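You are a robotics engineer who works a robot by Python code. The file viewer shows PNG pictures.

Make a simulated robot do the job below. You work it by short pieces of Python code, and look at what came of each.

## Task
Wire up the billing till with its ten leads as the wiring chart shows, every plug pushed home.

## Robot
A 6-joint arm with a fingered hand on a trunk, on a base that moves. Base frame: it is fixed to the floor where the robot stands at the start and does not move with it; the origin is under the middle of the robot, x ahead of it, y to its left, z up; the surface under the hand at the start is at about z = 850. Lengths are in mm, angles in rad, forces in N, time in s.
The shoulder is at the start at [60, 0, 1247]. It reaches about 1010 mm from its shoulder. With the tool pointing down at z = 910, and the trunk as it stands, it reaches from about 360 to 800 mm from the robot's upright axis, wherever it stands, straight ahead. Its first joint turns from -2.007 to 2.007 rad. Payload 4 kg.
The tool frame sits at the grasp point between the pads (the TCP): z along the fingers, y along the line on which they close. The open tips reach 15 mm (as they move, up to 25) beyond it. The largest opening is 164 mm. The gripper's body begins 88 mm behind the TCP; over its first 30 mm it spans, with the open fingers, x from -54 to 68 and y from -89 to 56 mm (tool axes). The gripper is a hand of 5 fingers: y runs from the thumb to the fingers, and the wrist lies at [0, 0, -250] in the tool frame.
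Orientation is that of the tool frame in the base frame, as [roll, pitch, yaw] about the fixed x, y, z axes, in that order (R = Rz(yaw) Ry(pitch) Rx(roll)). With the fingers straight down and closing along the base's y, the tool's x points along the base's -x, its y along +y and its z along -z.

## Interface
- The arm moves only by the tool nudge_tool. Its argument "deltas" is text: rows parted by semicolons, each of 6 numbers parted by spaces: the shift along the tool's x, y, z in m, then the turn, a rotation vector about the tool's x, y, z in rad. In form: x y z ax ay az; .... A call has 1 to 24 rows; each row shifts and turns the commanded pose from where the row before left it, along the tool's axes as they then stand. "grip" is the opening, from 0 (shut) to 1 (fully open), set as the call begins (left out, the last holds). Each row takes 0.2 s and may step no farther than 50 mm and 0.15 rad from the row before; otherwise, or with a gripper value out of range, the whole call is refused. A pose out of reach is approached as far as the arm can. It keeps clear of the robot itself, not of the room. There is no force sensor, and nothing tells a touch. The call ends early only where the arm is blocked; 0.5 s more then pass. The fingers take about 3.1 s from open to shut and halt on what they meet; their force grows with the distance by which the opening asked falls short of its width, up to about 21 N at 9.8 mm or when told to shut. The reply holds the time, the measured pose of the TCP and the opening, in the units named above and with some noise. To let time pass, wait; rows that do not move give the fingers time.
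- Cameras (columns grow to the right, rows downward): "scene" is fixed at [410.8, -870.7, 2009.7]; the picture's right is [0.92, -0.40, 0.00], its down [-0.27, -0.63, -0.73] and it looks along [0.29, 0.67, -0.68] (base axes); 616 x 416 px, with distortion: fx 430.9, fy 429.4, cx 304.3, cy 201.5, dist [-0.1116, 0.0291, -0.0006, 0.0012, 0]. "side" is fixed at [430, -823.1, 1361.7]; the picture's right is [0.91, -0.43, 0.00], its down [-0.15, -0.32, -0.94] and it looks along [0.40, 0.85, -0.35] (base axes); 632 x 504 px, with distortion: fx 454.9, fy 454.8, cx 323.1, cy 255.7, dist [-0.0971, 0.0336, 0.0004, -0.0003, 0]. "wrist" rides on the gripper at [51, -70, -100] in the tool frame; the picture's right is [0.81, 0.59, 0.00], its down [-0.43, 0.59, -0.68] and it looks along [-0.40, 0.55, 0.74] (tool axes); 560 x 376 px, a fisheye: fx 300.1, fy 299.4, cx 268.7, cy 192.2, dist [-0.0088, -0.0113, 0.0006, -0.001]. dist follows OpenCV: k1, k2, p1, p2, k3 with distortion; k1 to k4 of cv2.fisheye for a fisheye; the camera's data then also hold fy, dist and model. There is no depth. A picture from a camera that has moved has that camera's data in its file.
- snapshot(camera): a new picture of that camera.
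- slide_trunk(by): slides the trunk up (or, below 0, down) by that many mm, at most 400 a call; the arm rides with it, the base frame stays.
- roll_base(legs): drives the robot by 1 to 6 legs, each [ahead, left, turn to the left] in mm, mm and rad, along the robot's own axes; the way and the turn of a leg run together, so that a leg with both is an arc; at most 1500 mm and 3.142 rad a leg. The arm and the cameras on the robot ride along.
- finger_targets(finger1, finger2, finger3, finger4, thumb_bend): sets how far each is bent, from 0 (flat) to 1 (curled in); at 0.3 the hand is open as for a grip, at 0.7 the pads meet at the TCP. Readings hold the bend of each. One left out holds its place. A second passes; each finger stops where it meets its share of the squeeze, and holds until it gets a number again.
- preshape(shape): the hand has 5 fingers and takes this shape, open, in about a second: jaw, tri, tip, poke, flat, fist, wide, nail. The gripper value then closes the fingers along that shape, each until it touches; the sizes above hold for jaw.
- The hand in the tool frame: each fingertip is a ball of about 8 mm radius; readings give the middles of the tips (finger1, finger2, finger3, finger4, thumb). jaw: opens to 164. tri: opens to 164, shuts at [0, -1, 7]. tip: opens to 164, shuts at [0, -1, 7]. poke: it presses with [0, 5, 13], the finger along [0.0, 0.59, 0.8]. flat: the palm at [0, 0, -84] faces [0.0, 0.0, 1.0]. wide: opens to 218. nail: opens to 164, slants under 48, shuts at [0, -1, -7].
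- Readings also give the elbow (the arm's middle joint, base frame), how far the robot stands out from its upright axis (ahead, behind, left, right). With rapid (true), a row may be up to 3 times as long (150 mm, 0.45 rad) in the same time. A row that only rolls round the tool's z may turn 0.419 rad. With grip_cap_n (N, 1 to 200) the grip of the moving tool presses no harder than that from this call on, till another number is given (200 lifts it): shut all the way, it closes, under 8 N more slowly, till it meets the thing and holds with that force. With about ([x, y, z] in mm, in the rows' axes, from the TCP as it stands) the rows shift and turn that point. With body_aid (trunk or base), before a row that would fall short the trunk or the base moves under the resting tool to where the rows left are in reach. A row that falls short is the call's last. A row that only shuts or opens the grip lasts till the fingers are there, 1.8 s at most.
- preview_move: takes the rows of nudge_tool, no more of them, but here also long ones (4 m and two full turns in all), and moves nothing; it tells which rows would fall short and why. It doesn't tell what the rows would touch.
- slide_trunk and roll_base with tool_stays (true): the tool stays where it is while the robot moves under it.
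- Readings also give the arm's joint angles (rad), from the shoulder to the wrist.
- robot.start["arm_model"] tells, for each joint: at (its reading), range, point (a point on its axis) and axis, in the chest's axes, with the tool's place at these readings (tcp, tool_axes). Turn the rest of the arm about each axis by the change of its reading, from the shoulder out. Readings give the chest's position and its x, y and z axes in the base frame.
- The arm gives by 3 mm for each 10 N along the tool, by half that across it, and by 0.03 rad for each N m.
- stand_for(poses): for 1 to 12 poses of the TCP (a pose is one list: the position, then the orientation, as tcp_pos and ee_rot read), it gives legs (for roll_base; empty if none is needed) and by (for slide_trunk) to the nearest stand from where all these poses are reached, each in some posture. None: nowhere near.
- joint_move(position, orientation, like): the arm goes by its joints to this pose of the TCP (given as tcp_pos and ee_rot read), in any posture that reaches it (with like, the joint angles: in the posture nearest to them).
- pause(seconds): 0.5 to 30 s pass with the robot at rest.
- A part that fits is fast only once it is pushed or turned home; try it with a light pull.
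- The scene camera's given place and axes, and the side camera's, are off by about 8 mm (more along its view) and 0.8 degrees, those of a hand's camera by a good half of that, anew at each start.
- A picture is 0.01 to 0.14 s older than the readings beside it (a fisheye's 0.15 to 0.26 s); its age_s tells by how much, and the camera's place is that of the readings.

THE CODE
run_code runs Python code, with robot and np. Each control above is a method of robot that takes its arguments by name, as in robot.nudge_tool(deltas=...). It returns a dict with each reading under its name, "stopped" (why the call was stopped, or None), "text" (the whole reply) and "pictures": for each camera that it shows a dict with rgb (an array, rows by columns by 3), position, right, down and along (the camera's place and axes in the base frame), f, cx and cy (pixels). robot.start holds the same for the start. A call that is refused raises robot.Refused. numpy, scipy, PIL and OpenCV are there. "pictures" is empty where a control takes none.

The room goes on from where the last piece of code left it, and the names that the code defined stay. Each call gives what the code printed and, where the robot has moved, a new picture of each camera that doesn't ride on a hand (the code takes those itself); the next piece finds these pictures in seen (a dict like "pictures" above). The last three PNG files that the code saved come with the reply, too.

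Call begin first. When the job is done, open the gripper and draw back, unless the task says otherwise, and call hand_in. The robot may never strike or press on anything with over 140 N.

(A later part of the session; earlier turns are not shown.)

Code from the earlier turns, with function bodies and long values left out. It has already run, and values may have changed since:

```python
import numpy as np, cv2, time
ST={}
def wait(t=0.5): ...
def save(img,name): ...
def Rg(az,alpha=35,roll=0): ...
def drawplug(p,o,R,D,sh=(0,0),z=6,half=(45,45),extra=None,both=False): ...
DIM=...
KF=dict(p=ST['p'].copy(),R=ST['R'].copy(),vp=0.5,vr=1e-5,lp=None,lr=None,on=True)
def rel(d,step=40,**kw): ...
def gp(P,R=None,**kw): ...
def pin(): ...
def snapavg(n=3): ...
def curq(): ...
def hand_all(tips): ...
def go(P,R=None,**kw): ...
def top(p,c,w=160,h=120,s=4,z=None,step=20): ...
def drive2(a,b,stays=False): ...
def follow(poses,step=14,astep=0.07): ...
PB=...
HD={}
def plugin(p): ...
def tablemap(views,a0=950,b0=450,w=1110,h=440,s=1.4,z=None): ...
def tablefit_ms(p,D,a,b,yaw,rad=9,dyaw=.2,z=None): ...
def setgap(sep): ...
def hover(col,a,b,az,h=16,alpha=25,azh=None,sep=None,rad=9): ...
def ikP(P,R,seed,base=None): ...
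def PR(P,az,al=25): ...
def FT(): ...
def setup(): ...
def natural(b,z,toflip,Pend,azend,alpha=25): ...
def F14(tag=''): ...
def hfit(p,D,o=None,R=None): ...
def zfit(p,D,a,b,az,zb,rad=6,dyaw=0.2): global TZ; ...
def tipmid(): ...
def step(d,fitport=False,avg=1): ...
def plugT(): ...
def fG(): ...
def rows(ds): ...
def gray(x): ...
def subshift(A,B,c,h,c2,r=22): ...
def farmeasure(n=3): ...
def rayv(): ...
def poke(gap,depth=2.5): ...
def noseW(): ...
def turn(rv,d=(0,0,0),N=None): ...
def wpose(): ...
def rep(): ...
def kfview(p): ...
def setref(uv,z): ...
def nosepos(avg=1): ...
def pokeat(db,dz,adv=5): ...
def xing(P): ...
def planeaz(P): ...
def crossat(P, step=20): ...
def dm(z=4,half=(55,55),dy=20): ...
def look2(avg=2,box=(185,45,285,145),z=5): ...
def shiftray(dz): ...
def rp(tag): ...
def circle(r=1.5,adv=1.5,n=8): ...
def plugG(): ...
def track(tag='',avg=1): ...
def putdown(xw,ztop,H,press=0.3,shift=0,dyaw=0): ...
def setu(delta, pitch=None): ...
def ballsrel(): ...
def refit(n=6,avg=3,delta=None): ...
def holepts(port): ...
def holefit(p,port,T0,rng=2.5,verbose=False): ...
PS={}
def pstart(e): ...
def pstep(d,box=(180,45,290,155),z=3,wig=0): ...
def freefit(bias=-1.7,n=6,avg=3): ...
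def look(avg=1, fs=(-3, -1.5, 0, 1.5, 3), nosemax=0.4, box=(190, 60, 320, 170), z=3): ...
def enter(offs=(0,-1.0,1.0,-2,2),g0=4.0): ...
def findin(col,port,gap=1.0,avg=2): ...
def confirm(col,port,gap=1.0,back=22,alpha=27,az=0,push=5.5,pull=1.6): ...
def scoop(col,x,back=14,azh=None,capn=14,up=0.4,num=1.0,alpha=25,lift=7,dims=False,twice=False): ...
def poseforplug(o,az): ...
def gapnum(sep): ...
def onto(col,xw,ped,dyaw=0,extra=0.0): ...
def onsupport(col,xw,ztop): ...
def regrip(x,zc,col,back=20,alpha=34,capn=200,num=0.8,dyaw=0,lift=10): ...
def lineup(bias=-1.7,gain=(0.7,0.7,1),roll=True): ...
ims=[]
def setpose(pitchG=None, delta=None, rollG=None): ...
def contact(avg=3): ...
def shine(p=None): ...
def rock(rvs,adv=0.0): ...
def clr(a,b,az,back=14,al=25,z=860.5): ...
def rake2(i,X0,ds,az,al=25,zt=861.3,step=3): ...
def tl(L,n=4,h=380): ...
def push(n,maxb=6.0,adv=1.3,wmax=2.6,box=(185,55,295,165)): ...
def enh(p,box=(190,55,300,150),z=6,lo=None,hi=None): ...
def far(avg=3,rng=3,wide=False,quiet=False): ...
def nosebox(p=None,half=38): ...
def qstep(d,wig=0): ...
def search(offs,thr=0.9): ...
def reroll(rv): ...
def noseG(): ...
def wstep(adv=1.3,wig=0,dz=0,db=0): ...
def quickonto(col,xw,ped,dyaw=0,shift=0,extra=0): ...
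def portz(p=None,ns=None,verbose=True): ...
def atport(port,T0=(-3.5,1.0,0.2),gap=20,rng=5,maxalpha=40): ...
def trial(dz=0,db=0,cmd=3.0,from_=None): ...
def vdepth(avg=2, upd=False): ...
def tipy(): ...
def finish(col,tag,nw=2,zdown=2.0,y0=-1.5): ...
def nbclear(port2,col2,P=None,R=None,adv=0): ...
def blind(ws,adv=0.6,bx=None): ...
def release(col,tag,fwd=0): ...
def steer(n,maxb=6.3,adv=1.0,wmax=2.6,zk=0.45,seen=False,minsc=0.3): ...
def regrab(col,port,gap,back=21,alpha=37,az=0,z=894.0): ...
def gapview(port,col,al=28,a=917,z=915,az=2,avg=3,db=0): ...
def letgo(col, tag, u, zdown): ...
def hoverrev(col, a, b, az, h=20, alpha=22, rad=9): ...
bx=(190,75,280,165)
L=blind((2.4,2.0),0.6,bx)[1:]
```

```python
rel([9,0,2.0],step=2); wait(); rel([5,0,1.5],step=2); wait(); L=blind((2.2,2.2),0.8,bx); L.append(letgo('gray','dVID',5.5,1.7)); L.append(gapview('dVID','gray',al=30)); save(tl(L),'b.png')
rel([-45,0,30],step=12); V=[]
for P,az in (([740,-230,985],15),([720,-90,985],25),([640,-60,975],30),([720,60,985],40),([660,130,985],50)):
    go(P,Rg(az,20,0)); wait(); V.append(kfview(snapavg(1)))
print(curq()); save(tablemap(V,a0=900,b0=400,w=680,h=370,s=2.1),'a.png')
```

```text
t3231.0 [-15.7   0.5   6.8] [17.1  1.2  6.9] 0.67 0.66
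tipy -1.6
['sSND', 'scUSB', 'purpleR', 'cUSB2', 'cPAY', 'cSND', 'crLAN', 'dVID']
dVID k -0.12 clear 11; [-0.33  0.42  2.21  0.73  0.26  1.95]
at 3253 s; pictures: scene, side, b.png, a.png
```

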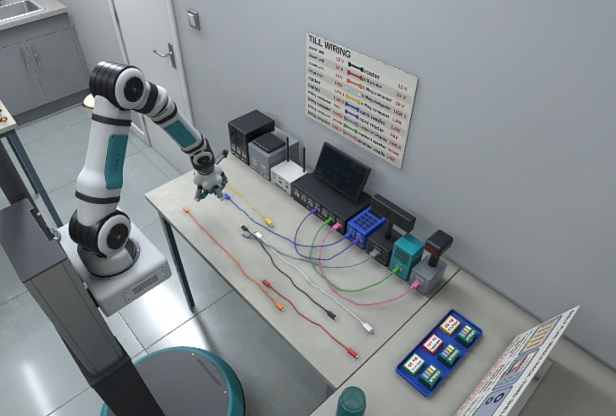

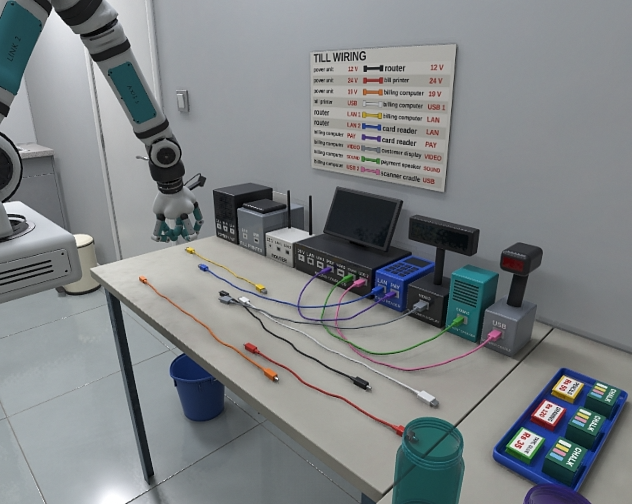

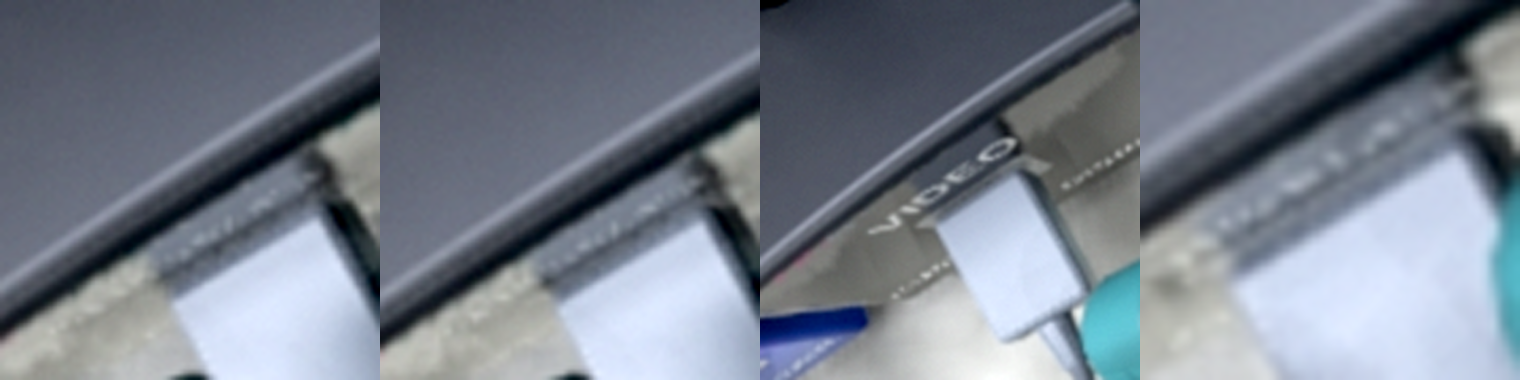

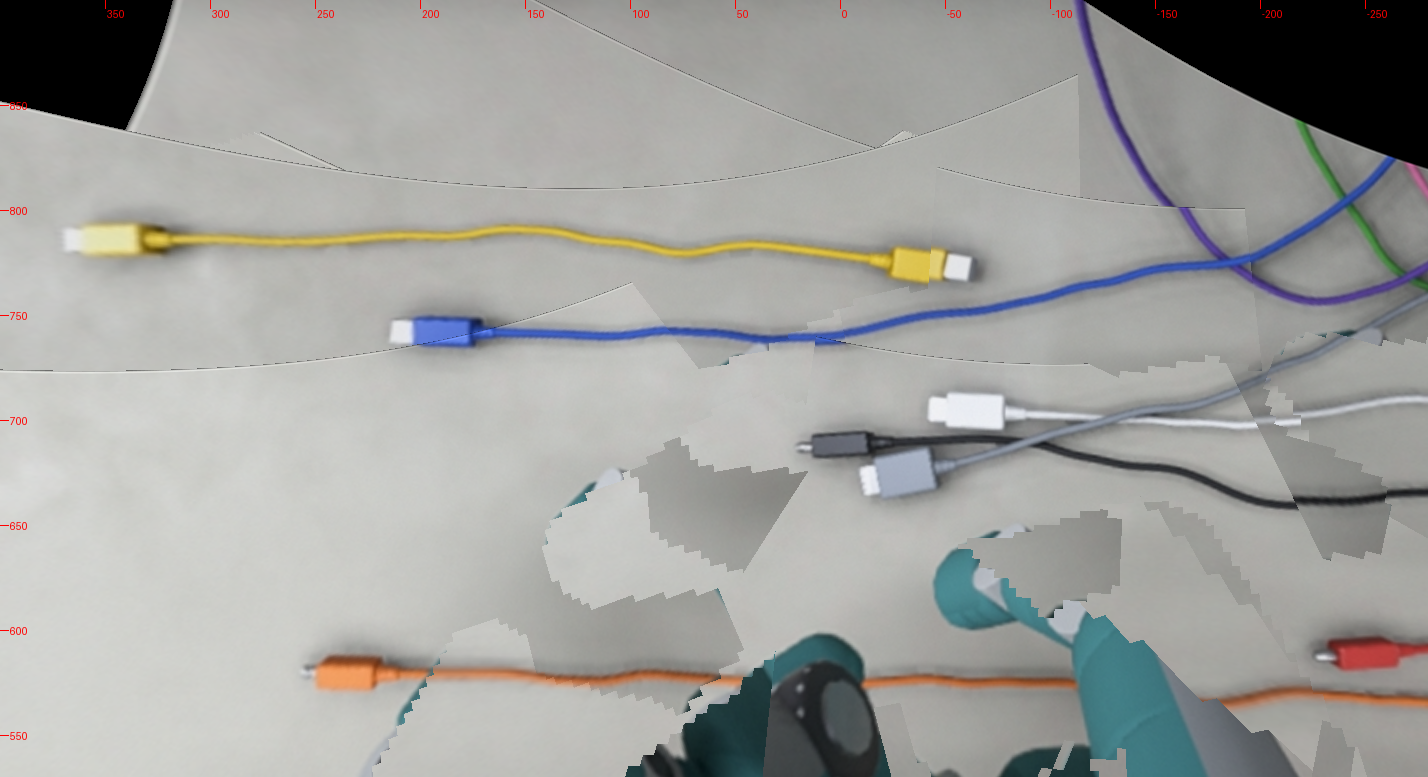

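```python
def nudge(col,x,d,back=14,al=20,z=865.5):
    # straddle the plug above the cords and shift it sideways (d>0: to its left)
    u=np.array([np.cos(x[2]),np.sin(x[2]),0]); n=np.array([-u[1],u[0],0]); R=Rg(np.degrees(x[2]),al,0); P=np.r_[x[:2],z]-u*back
    go(P+[0,0,12],R); gp(P,R,step=4); s=np.sign(d); rel(n*(d+2.5*s),step=3); rel(-n*2*s); rel([0,0,14],step=6)
    return x[0]+n[0]*d,x[1]+n[1]*d,np.degrees(x[2])
follow([PR([670,-30,930],90,20)])
pg,xg,img=hover('gray',673,-17,100,alpha=20,sep=41); L=[img,top(kfview(pg),[680,-25],110,90,4)]
a,b,az=nudge('gray',xg,17,back=13)
pg,xg,img=hover('gray',a,b,az+3,alpha=22,sep=40); L+=[img,top(kfview(pg),[670,-25],110,90,4)]; save(tl(L),'a.png'); print(curq())
```

```text
gap 0.64 [  5.7 -19.3   7.1   6.3  19.8   5.3]
plug [675.72 -19.54] 101.04935406694707 score 0.18
gap 0.64 [  5.7 -19.7   7.3   6.3  19.2   6.7]
plug [656.17 -27.3 ] 111.44051806795723 score 0.25
[0.15 0.81 1.92 0.62 0.65 0.67]
at 3270 s; pictures: scene, side, a.png
```

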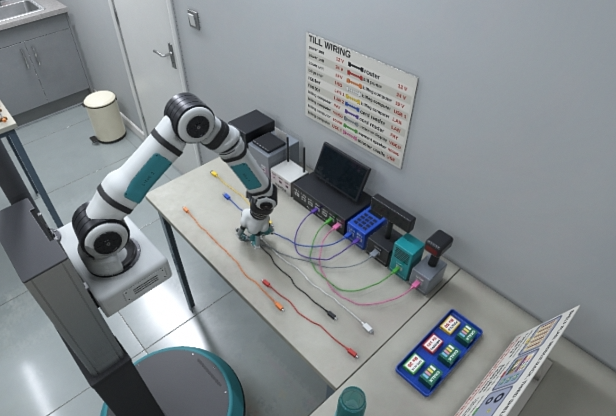

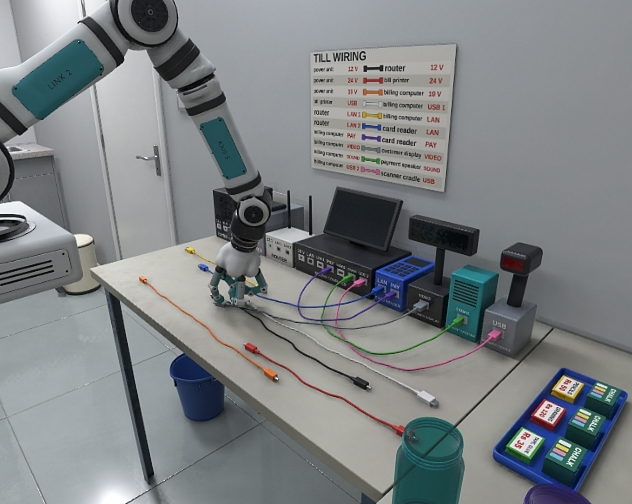

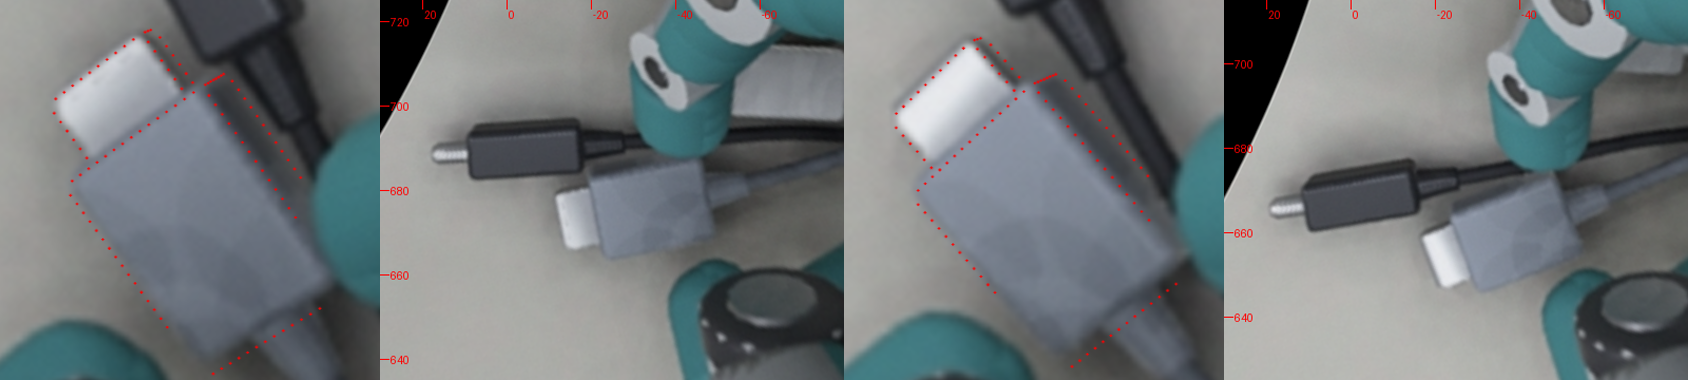

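```python
rel([0,0,8]); setgap(32); nudge('black',np.array([665.5,10,np.radians(99)]),-22,back=11,al=15,z=864)
pg,xg,img=hover('gray',655,-25,111,alpha=22,sep=40,rad=4); L=[img,top(kfview(pg),[675,-25],110,90,4)]; save(tl(L),'a.png'); print(curq())
```

```text
gap 0.659 [  5.5 -16.3   6.6   6.4  16.7   6.9]
gap 0.64 [  6.  -19.3   6.7   5.9  19.    7. ]
plug [654.98 -25.73] 110.92424015807322 score 0.25
[0.14 0.83 1.88 0.55 0.69 0.63]
at 3284 s; pictures: scene, side, a.png
```

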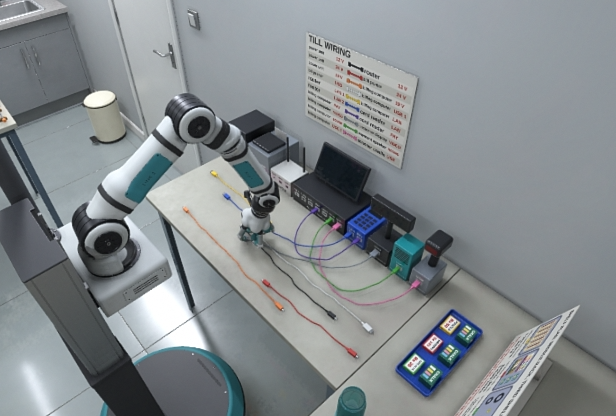

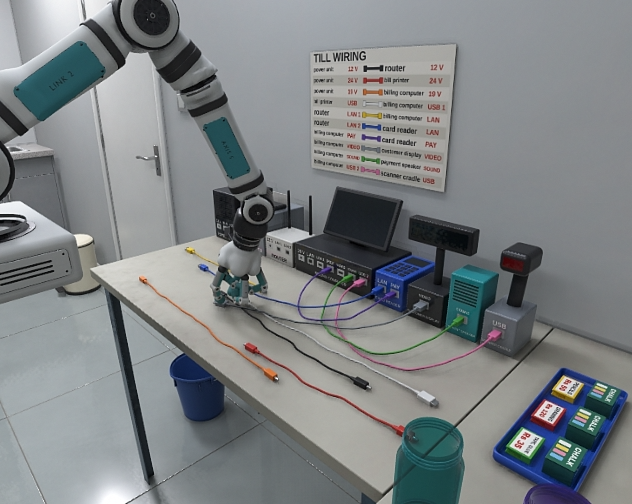

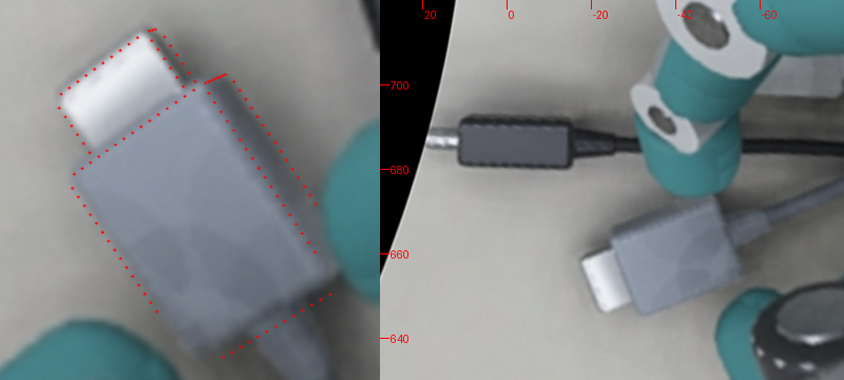

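```python
setgap(39.5); ims.clear(); im1=scoop('gray',xg,back=20.5,capn=200,num=0.8,twice=True,alpha=26,lift=10,up=0.2)
assert HD['score']>0.12
setpose(4,3.1,0); P0=pin()
follow([PR([P0[0],P0[1]-3,905],108,26),PR([740,-110,925],70,27),PR([810,-160,925],25,28),PR([850,-172,912],6,29)],step=14); wait(); track('carried')
print(curq(),ikP([900,-173,895],Rg(0,29,0),curq())); save(tl([im1,ims[-1],HD['p']['rgb']]),'a.png')
```

```text
gap 0.641 [  5.6 -19.3   6.8   6.6  18.3   6.4]
touch at 860.0 read 860.6 [ 0.4  0.9 -1.   0.6  1.1  0.6]
[  6.7 -19.5   6.5   7.   17.9   6.2]
front centre rel pinch (f,l,u) [21.25  1.32 -2.81] roll,pitch(down+),yaw [0.   0.99 0.23]
light t3296.6 [-18.4  -6.    6.1] [18.2 -5.8  7. ] 0.64 0.65
curl t3298.7 [-16.8  -5.    7.1] [16.  -5.3  7.1] 0.65 0.66
lift t3302.0 [-15.6  -3.3   7.4] [15.4 -2.4  6.9] 0.66 0.66
(array([16.16,  3.42, -6.17]), array([ 2.3,  1.2, -1.1])) balls [-17.6  -3.5   4. ] sc 0.21
set (array([16.02,  3.54, -6.28]), array([ 0. ,  4. , -0.8])) balls [-17.7  -3.7   3.1]
carried (array([15.83,  2.4 , -6.26]), array([-0. ,  4. , -1.1])) sc 0.42
[0.22 0.81 1.83 1.46 0.14 1.43] [0.18 0.94 1.62 0.71 0.11 2.3 ]
at 3310 s; pictures: scene, side, a.png
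```

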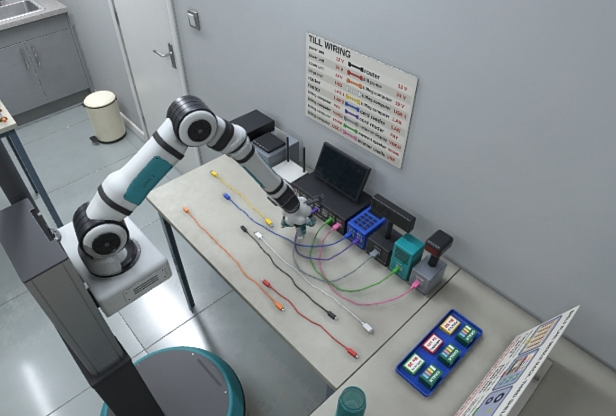

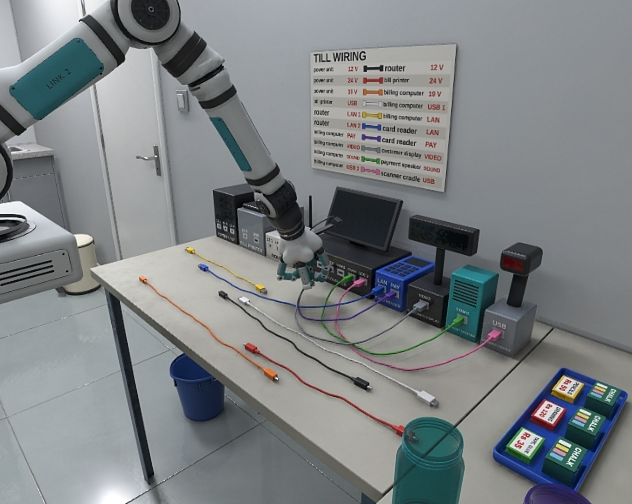

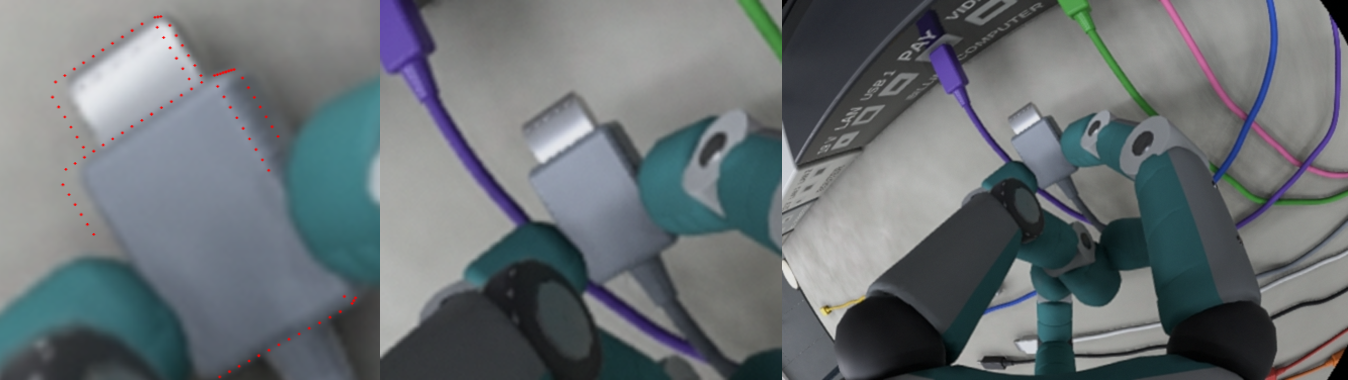

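```python
drive2(215,10,stays=True); track('base'); ZOFF=-2.0; e=atport('cVID'); T=portz()
print(nbclear('cPAY','purple',adv=33),nbclear('cSND','green',adv=33)); save(tl([ims[-1],HD['im'],HD['p']['rgb']]),'a.png')
```

```text
t 3313.7 p [ 842.29 -173.85  915.8 ] z [ 0.48  0.05 -0.87] y [-0.87 -0.09 -0.49] q [0.443, 0.77, 0.0, 1.918, 1.56, 0.243, 1.122] base [214.53   9.79   0.03] chest 1254.5
base (array([15.9 ,  2.31, -6.27]), array([-0. ,  4. , -1.4])) sc 0.41
clear at home 10.0 [0.4  0.86 1.78 1.42 0.19 1.38]
far: nose-port [-19.62  -0.33   0.18] T [-3.8  1.5 -2. ] hole 0.24 edge-hole [ 0.2 -0.1] rpy [ 0.  -0.  -0.7] sc 0.29
port free z [[-3.7, 1.5, -2.3], [-3.7, 1.5, -2.3], [-3.7, 1.5, -2.2]]
(np.float64(7.6), 3) (np.float64(2.3), 0)
at 3317 s; pictures: scene, side, a.png
```

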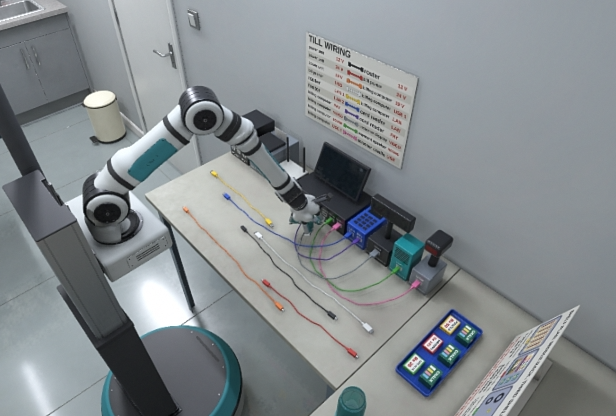

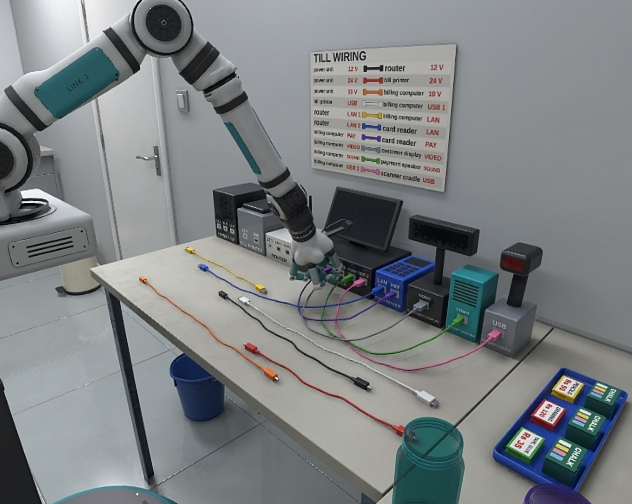

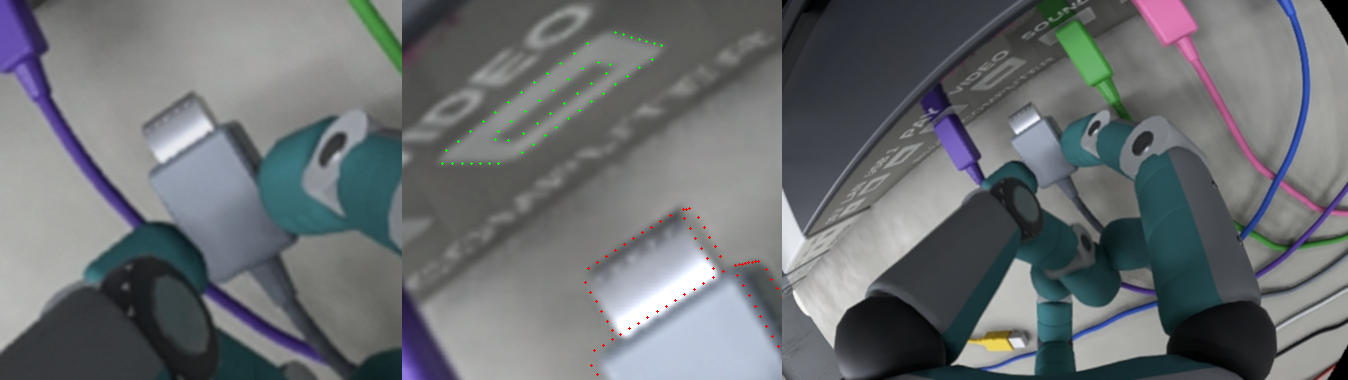

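```python
keep=(HD['oc'].copy(),HD['Rc'].copy()); print(fG(),ballsrel()); F14()
freefit(bias=0,n=10,avg=4); p=HD['p']; o,R=plugin(p); im=drawplug(p,o,R,HD['D'],z=7,half=(50,50)); fre=(HD['oc'].copy(),HD['Rc'].copy())
HD['oc'],HD['Rc']=keep; o,R=plugin(p); save(tl([im,drawplug(p,o,R,HD['D'],z=7,half=(50,50))],h=700),'a.png')
```

```text
(array([15.98,  2.44, -6.28]), array([-0.1,  4. , -2.1])) [-17.6  -3.    3.1]
 t3317.3 [-15.6  -3.3   7.4] [15.4 -2.4  6.9] 0.66 0.66
free (array([15.49,  3.44, -9.66]), array([-4. ,  7.5,  1. ])) balls [-17.9  -3.4   5.2] world [-4.1  3.5  2.4] sc 0.40
at 3319 s; pictures: scene, side, a.png
```

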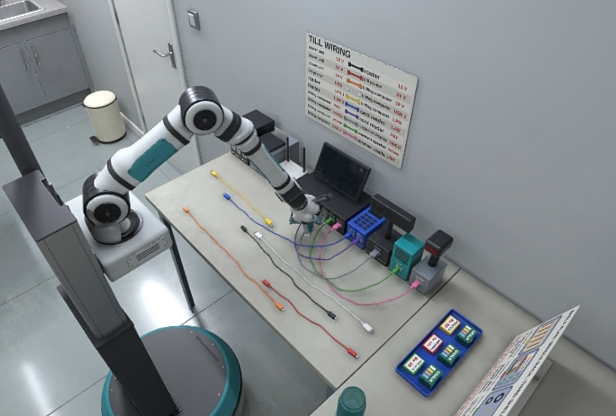

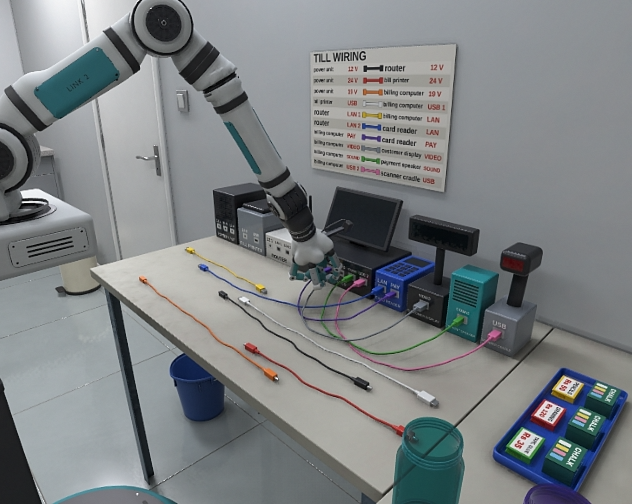

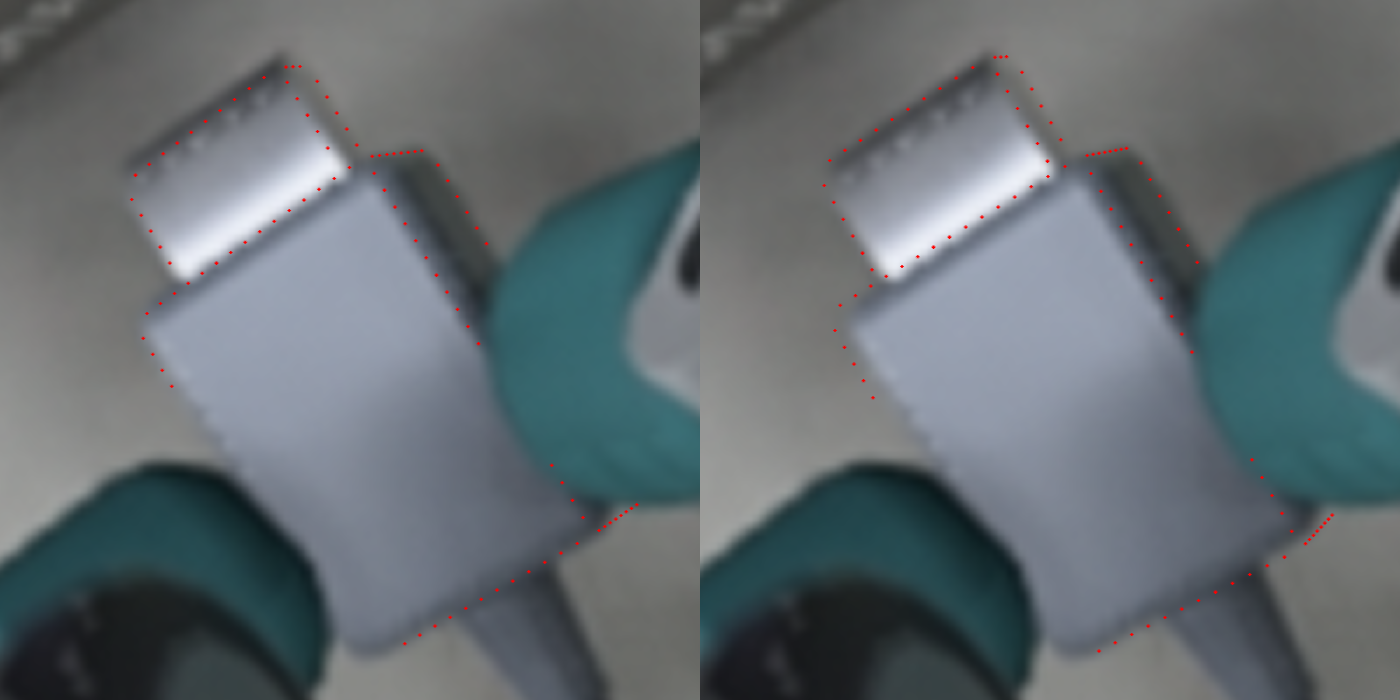

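```python
HD['oc'],HD['Rc']=fre; setpose(6.5,4.8,-1.0)
rel([-25,0,8],step=8); follow([PR([830,-150,920],25,30),PR([785,-85,905],70,31),PR([772,-68,893],85,31)],step=14); wait(); track('over')
p=kfview(HD['p']); x,im,sc=tablefit_ms(p,DIM['yellow'],773,-49,np.radians(-95),5); print(x[:2],np.degrees(x[2]),sc)
xr=np.array([x[0]-26.8*np.cos(x[2]),x[1]-26.8*np.sin(x[2]),x[2]+np.pi]); save(tl([ims[-1],im]),'a.png'); print(curq())
```

```text
set (array([15.62,  3.17, -8.79]), array([-1.1,  6.5,  0.3])) balls [-17.8  -3.1   4.8]
over (array([15.97,  2.98, -8.82]), array([-1.2,  6.5, -0.5])) sc 0.50
[774.18 -53.61] -98.55340552171448 0.4093352945714283
[0.45 0.89 1.75 0.72 0.84 0.66]
at 3325 s; pictures: scene, side, a.png
```

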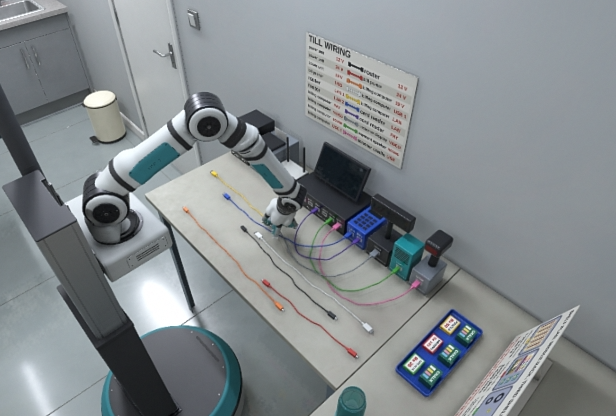

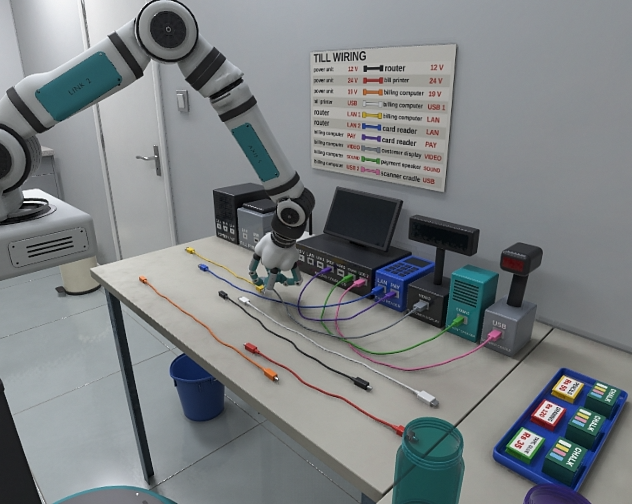

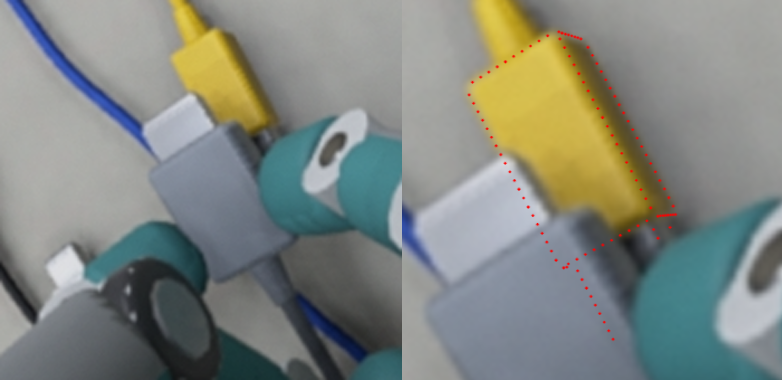

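```python
ims.clear(); xs,zc,im2=quickonto('gray',xr,'yellow',shift=0); save(tl(ims+[im2]),'a.png')
```

```text
open t3329.8 [-22.  -7.   7.] [20.5 -7.3  6.7] 0.62 0.63
on support [778.1 -28. ] 84.3 sc 0.29 | free [778.8 -27.8 866.9] [-3.5  1.8 81.3] zc 867.5 nominal 868.5 sc 0.34
at 3331 s; pictures: scene, side, a.png
```

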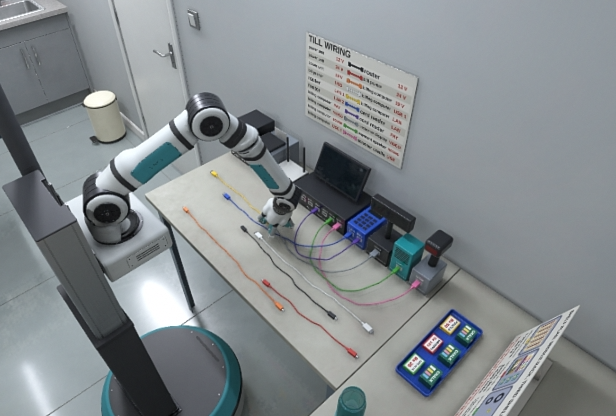

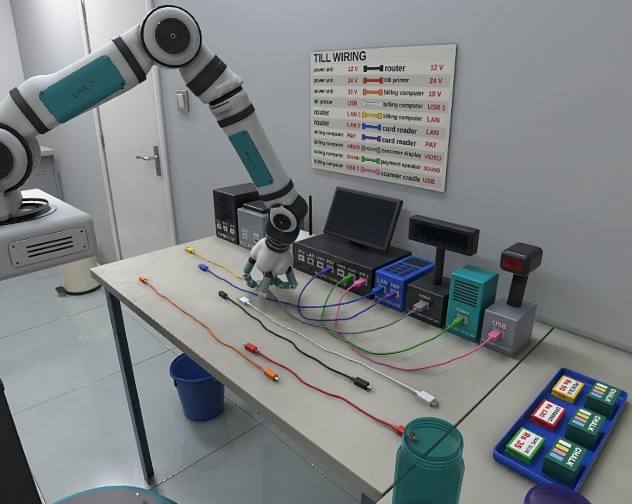

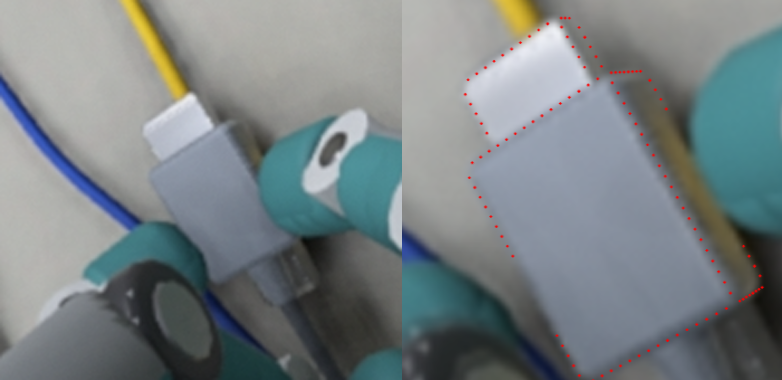

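```python
im=regrip(np.array([778.5,-27.9,np.radians(82.5)]),868.0,'gray',back=21,alpha=30)
setpose(7,0,0); P0=pin(); ims.clear()
follow([PR([P0[0],P0[1]-3,905],80,30),PR([810,-130,922],35,31),PR([850,-172,910],4,32)],step=14); wait(); track('carried')
ZOFF=-2.3; e=atport('cVID'); T=portz(); print(nbclear('cPAY','purple',adv=33),nbclear('cSND','green',adv=33))
save(im,'b.png'); save(tl([ims[-1],HD['im']]),'a.png')
```

```text
down t3333.5 [-22.  -7.   7.] [20.5 -7.3  6.7] 0.62 0.63
light t3337.0 [-18.1  -6.2   8.2] [17.4 -6.2  8.2] 0.64 0.64
sq t3339.3 [-16.6  -4.7   7.7] [15.9 -4.3  6.3] 0.66 0.66
lift t3343.3 [-16.4  -3.1   7.5] [15.7 -2.8  7.8] 0.66 0.66
(array([18.42,  1.95, -4.34]), array([-2.6,  9.7, -3.2])) balls [-19.5  -2.6  -1.5] sc 0.39
set (array([18.52,  2.12, -4.77]), array([-0. ,  7. , -3.3])) balls [-19.7  -2.9  -0. ]
carried (array([18.74,  2.38, -4.79]), array([ 0. ,  7. , -2.9])) sc 0.47
clear at home 11.7 [0.42 0.87 1.81 1.79 0.23 0.97]
far: nose-port [-19.47  -2.1    0.13] T [-3.6  2.3 -2.3] hole 0.34 edge-hole [ 0.2 -0.2] rpy [ 0.4  0.  -1. ] sc 0.32
port free z [[-3.8, 2.1, -1.6], [-3.8, 2.1, -1.5], [-3.8, 2.1, -1.5]]
(np.float64(7.2), 3) (np.float64(-1.7), 0)
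at 3352 s; pictures: scene, side, b.png, a.png
```

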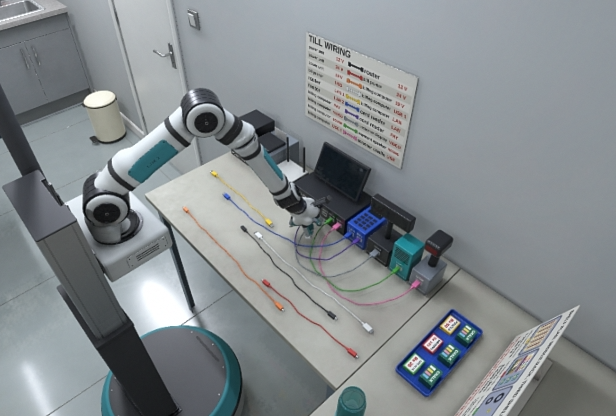

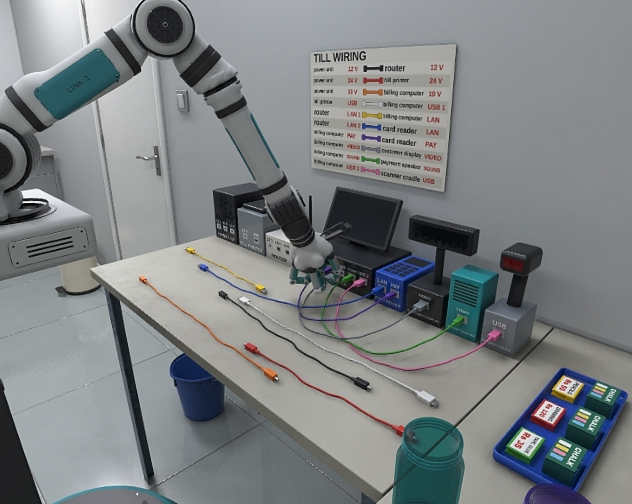

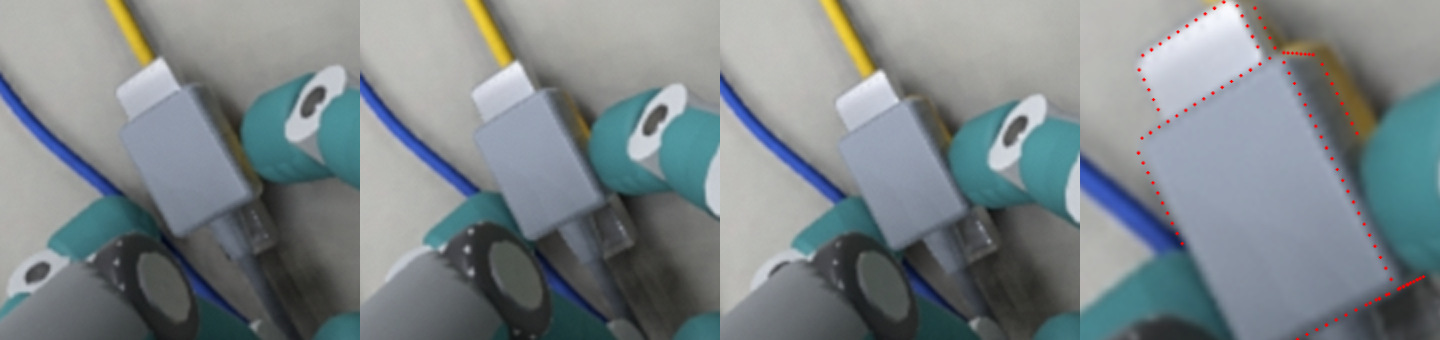

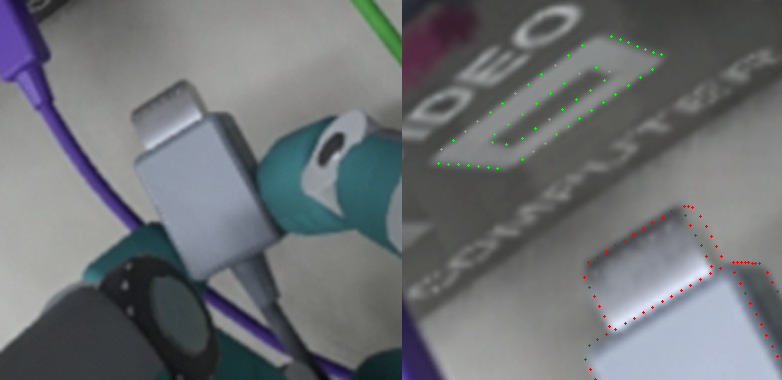

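```python
setpose(9.3,0,0); turn(-wpose()); wait(); ZOFF=-1.9; ims.clear(); e=far(); r=search([-0.4,0.7,-1.5],thr=1.05); print(r); save(tl(ims),'a.png')
```

```text
set (array([18.61,  2.57, -5.57]), array([ 0.1,  9.3, -3.3])) balls [-19.9  -3.4   0. ]
far: nose-port [-19.48  -1.3   -1.99] T [-3.5  1.9 -1.9] hole 0.39 edge-hole [ 0.2 -0.1] rpy [-0.  0.  1.] sc 0.30
trial dz -0.4 db 0.0 | berr [-0.27  0.12] back -0.03 0.75 1.59 nose left -1.11 -1.07 sc 0.35
trial dz 0.7 db 0.0 | berr [0.08 0.05] back -0.12 0.71 1.48 nose left -1.11 -1.44 sc 0.35
trial dz -1.5 db 0.0 | berr [ 0.12 -0.54] back -0.13 0.54 1.50 nose left -0.37 -0.44 sc 0.38
None
at 3382 s; pictures: scene, side, a.png
```

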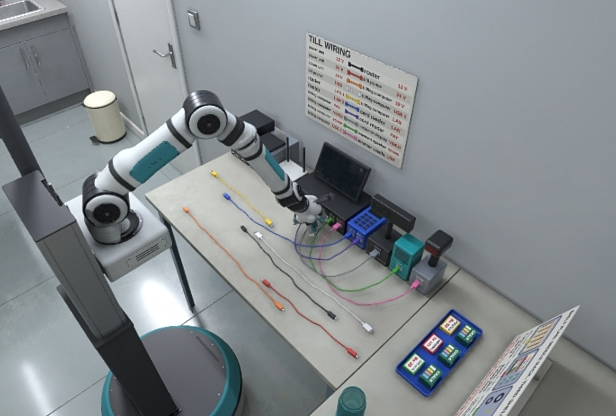

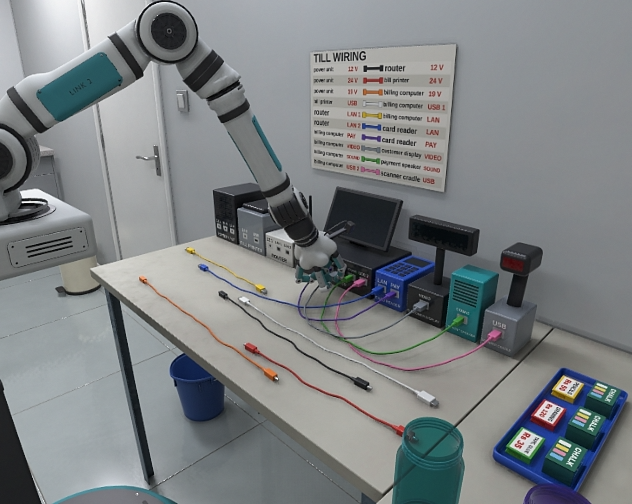

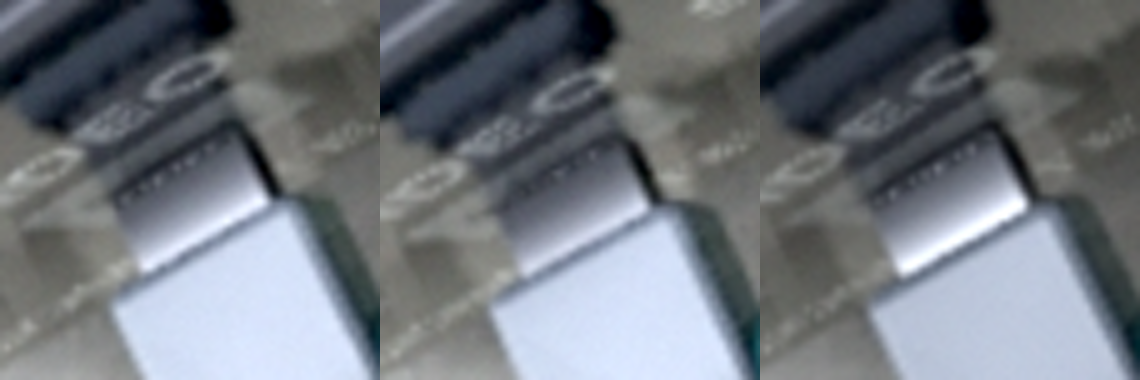

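```python
ims.clear(); b=trial(-0.2,-1.0); save(tl(ims),'a.png')
```

```text
trial dz -0.2 db -1.0 | berr [0.22 0.43] back 0.07 1.41 9.00 nose left -3.06 -3.06 sc 0.30
at 3390 s; pictures: scene, side, a.png
```

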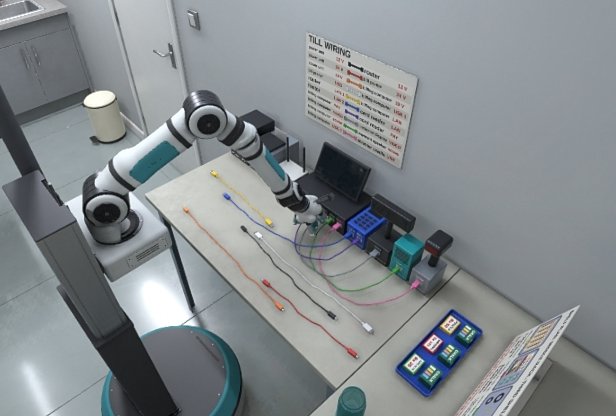

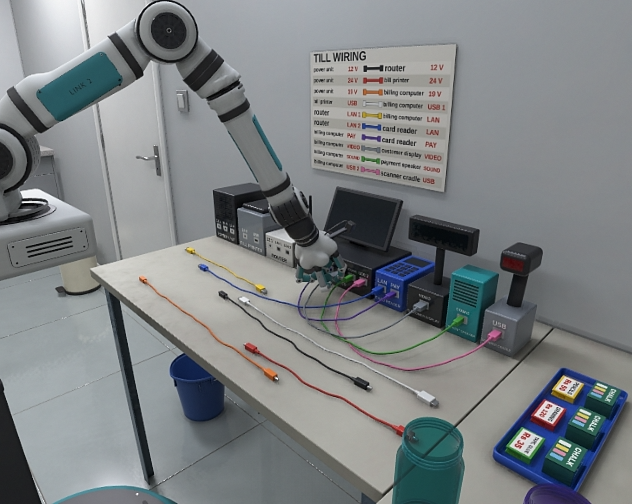

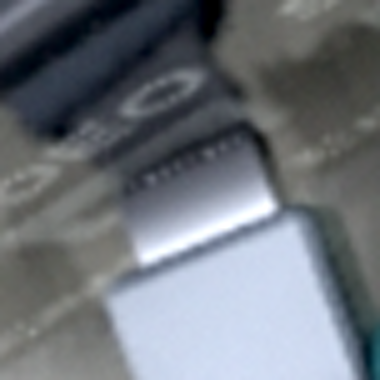

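```python
p=snapavg(2); F14(); print(nbclear('cSND','green'),nbclear('cPAY','purple'),fG())
H=hand_all(np.array(ST['r']['fingertips'])); X=H[:,:3]@KF['R'].T+KF['p']
for fi in (0,3):
    k=H[:,4]==fi; print(fi,np.c_[X[k]-[933.5,PB['cVID'],893],H[k,3]][:12].round(0).tolist())
q=robot.snapshot(camera='side')['pictures']['side']
save(tl([enh(p,box=(170,30,420,230),z=3),cv2.resize(q['rgb'][240:310,290:380],None,fx=9,fy=9,interpolation=cv2.INTER_CUBIC)],h=600),'a.png')
rel([-12,0,0],step=3); PS['cum']-=12; wait(); look(); print(fG())
```

```text
t3390.8 [-17.1  -2.7   6.9] [13.7  1.4  6.4] 0.65 0.68
(np.float64(1.0), 0) (np.float64(6.3), 3) (array([16.1 ,  0.38, -5.18]), array([-1. ,  9.3, -9.9]))
0 [[-68.0, -46.0, 85.0, 11.0], [-65.0, -46.0, 80.0, 11.0], [-61.0, -46.0, 75.0, 11.0], [-57.0, -47.0, 70.0, 11.0], [-54.0, -47.0, 65.0, 11.0], [-50.0, -47.0, 60.0, 11.0], [-46.0, -48.0, 54.0, 11.0], [-43.0, -48.0, 49.0, 11.0], [-39.0, -48.0, 44.0, 11.0], [-39.0, -48.0, 44.0, 11.0], [-38.0, -46.0, 41.0, 11.0], [-37.0, -43.0, 37.0, 10.0]]
3 [[-73.0, 36.0, 84.0, 11.0], [-70.0, 37.0, 79.0, 11.0], [-66.0, 38.0, 74.0, 11.0], [-62.0, 39.0, 69.0, 11.0], [-58.0, 40.0, 64.0, 11.0], [-55.0, 41.0, 59.0, 11.0], [-51.0, 42.0, 54.0, 11.0], [-47.0, 43.0, 49.0, 11.0], [-44.0, 44.0, 44.0, 11.0], [-44.0, 44.0, 44.0, 11.0], [-42.0, 42.0, 41.0, 11.0], [-41.0, 39.0, 37.0, 10.0]]
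(array([17.48,  1.1 , -5.4 ]), array([-0.7,  9.3, -7.8]))
at 3392 s; pictures: scene, side, a.png
```

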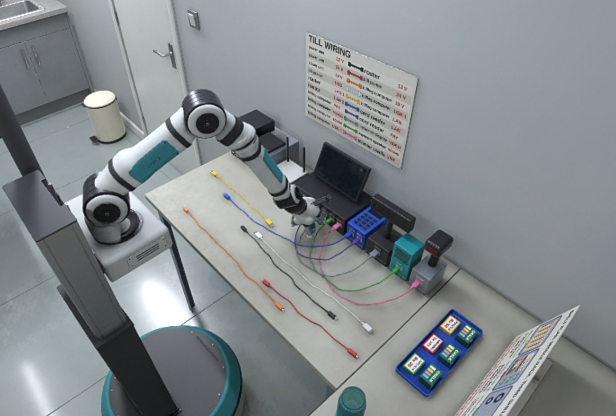

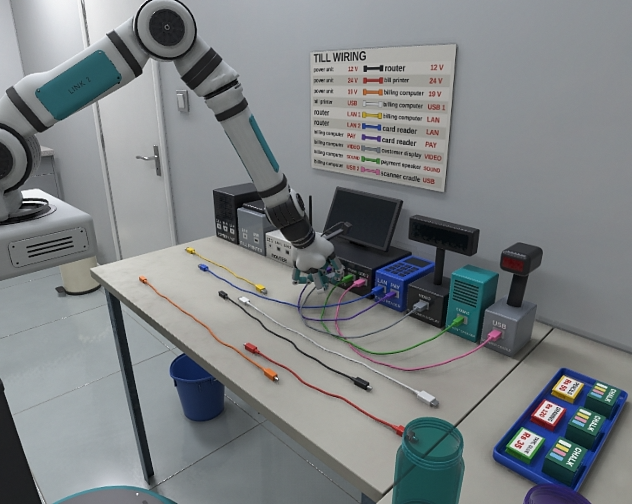

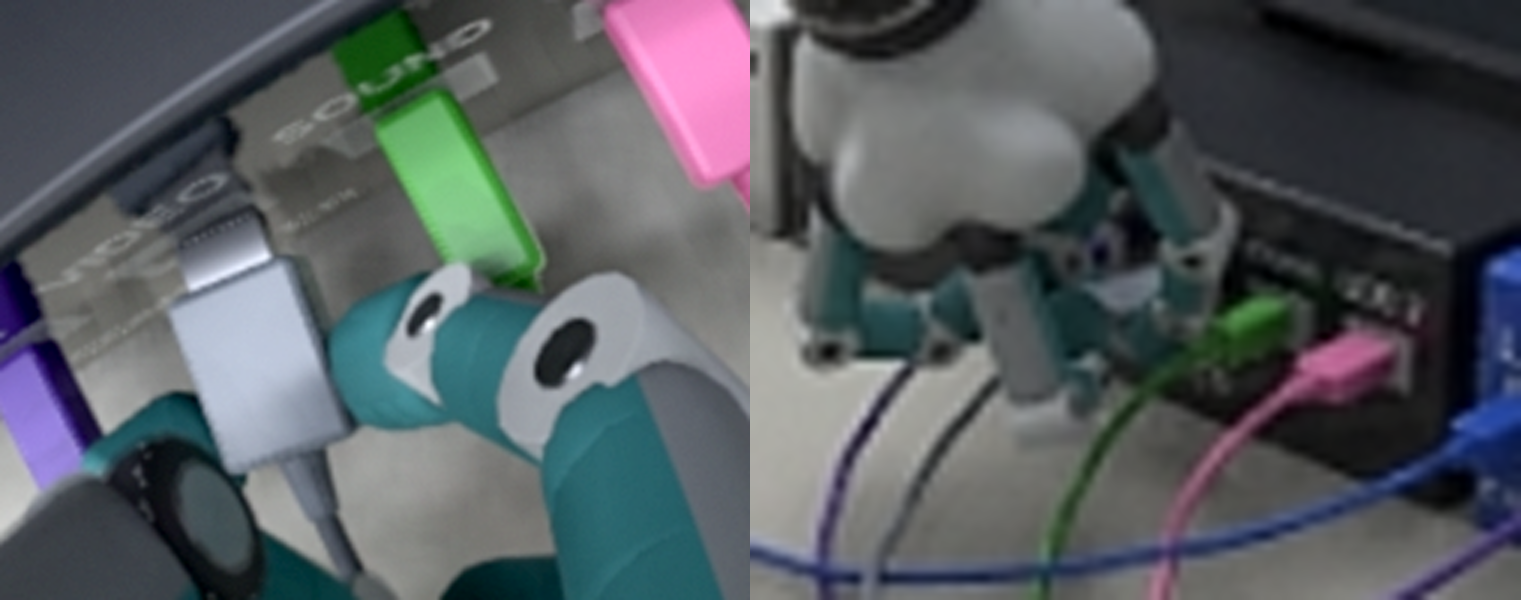

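```python
def nbsim(port,col,nbs,back,up,al,depth,roll=0,az=0,half=None,off=-3.0):
    half=(DIM[col][1]/2+6.2) if half is None else half
    tips=np.array(ST['r']['fingertips']); tips[0]=[half,-2.5,7]; tips[3]=[-half,-2.5,7]
    H=hand_all(tips); R=Rg(az,al,roll); C=np.array([933.5-(DIM[col][3]-depth)-back,PB[port]+off,893+up]); X=(H[:,:3]-[0,-2.5,7])@R.T+C; out=[]
    for p2,c2 in nbs:
        D=DIM[c2]; c=np.array([933.5-D[0]/2,PB[p2],893]); h=np.array(D[:3])/2
        d=np.linalg.norm(np.maximum(np.abs(X-c)-h,0),axis=1)-H[:,3]; out.append(round(float(d.min()),1))
    return out
nbs=[('cPAY','purple'),('cSND','green')]
for al in (34,26):
  for back,up,roll in ((20,0,0),(20,2.5,0),(24,0,0),(24,2.5,0),(24,1.5,-6),(24,1.5,6)):
    print(al,back,up,roll,[nbsim('cVID','gray',nbs,back,up,al,d,roll) for d in (0,4,8.8)])
```

```text
34 20 0 0 [[6.1, 0.9], [5.4, -0.1], [5.3, -0.1]]
34 20 2.5 0 [[7.4, 2.0], [6.8, 1.4], [6.8, 1.4]]
34 24 0 0 [[7.7, 3.0], [6.1, 0.9], [5.3, -0.1]]
34 24 2.5 0 [[8.8, 4.0], [7.4, 2.0], [6.8, 1.4]]
34 24 1.5 -6 [[6.6, 4.9], [4.7, 3.2], [3.7, 2.8]]
34 24 1.5 6 [[10.1, 2.2], [8.8, -0.3], [8.3, -1.4]]
26 20 0 0 [[5.8, 0.5], [5.5, 0.1], [5.5, 0.1]]
26 20 2.5 0 [[7.2, 1.8], [6.9, 1.5], [6.9, 1.5]]
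26 24 0 0 [[7.1, 2.3], [5.8, 0.5], [5.5, 0.1]]
26 24 2.5 0 [[8.4, 3.4], [7.2, 1.8], [6.9, 1.5]]
26 24 1.5 -6 [[5.8, 4.5], [4.3, 3.1], [3.9, 2.9]]
26 24 1.5 6 [[9.8, 1.3], [8.6, -0.8], [8.4, -1.3]]
at 3392 s; pictures: none, as the robot has not moved
```

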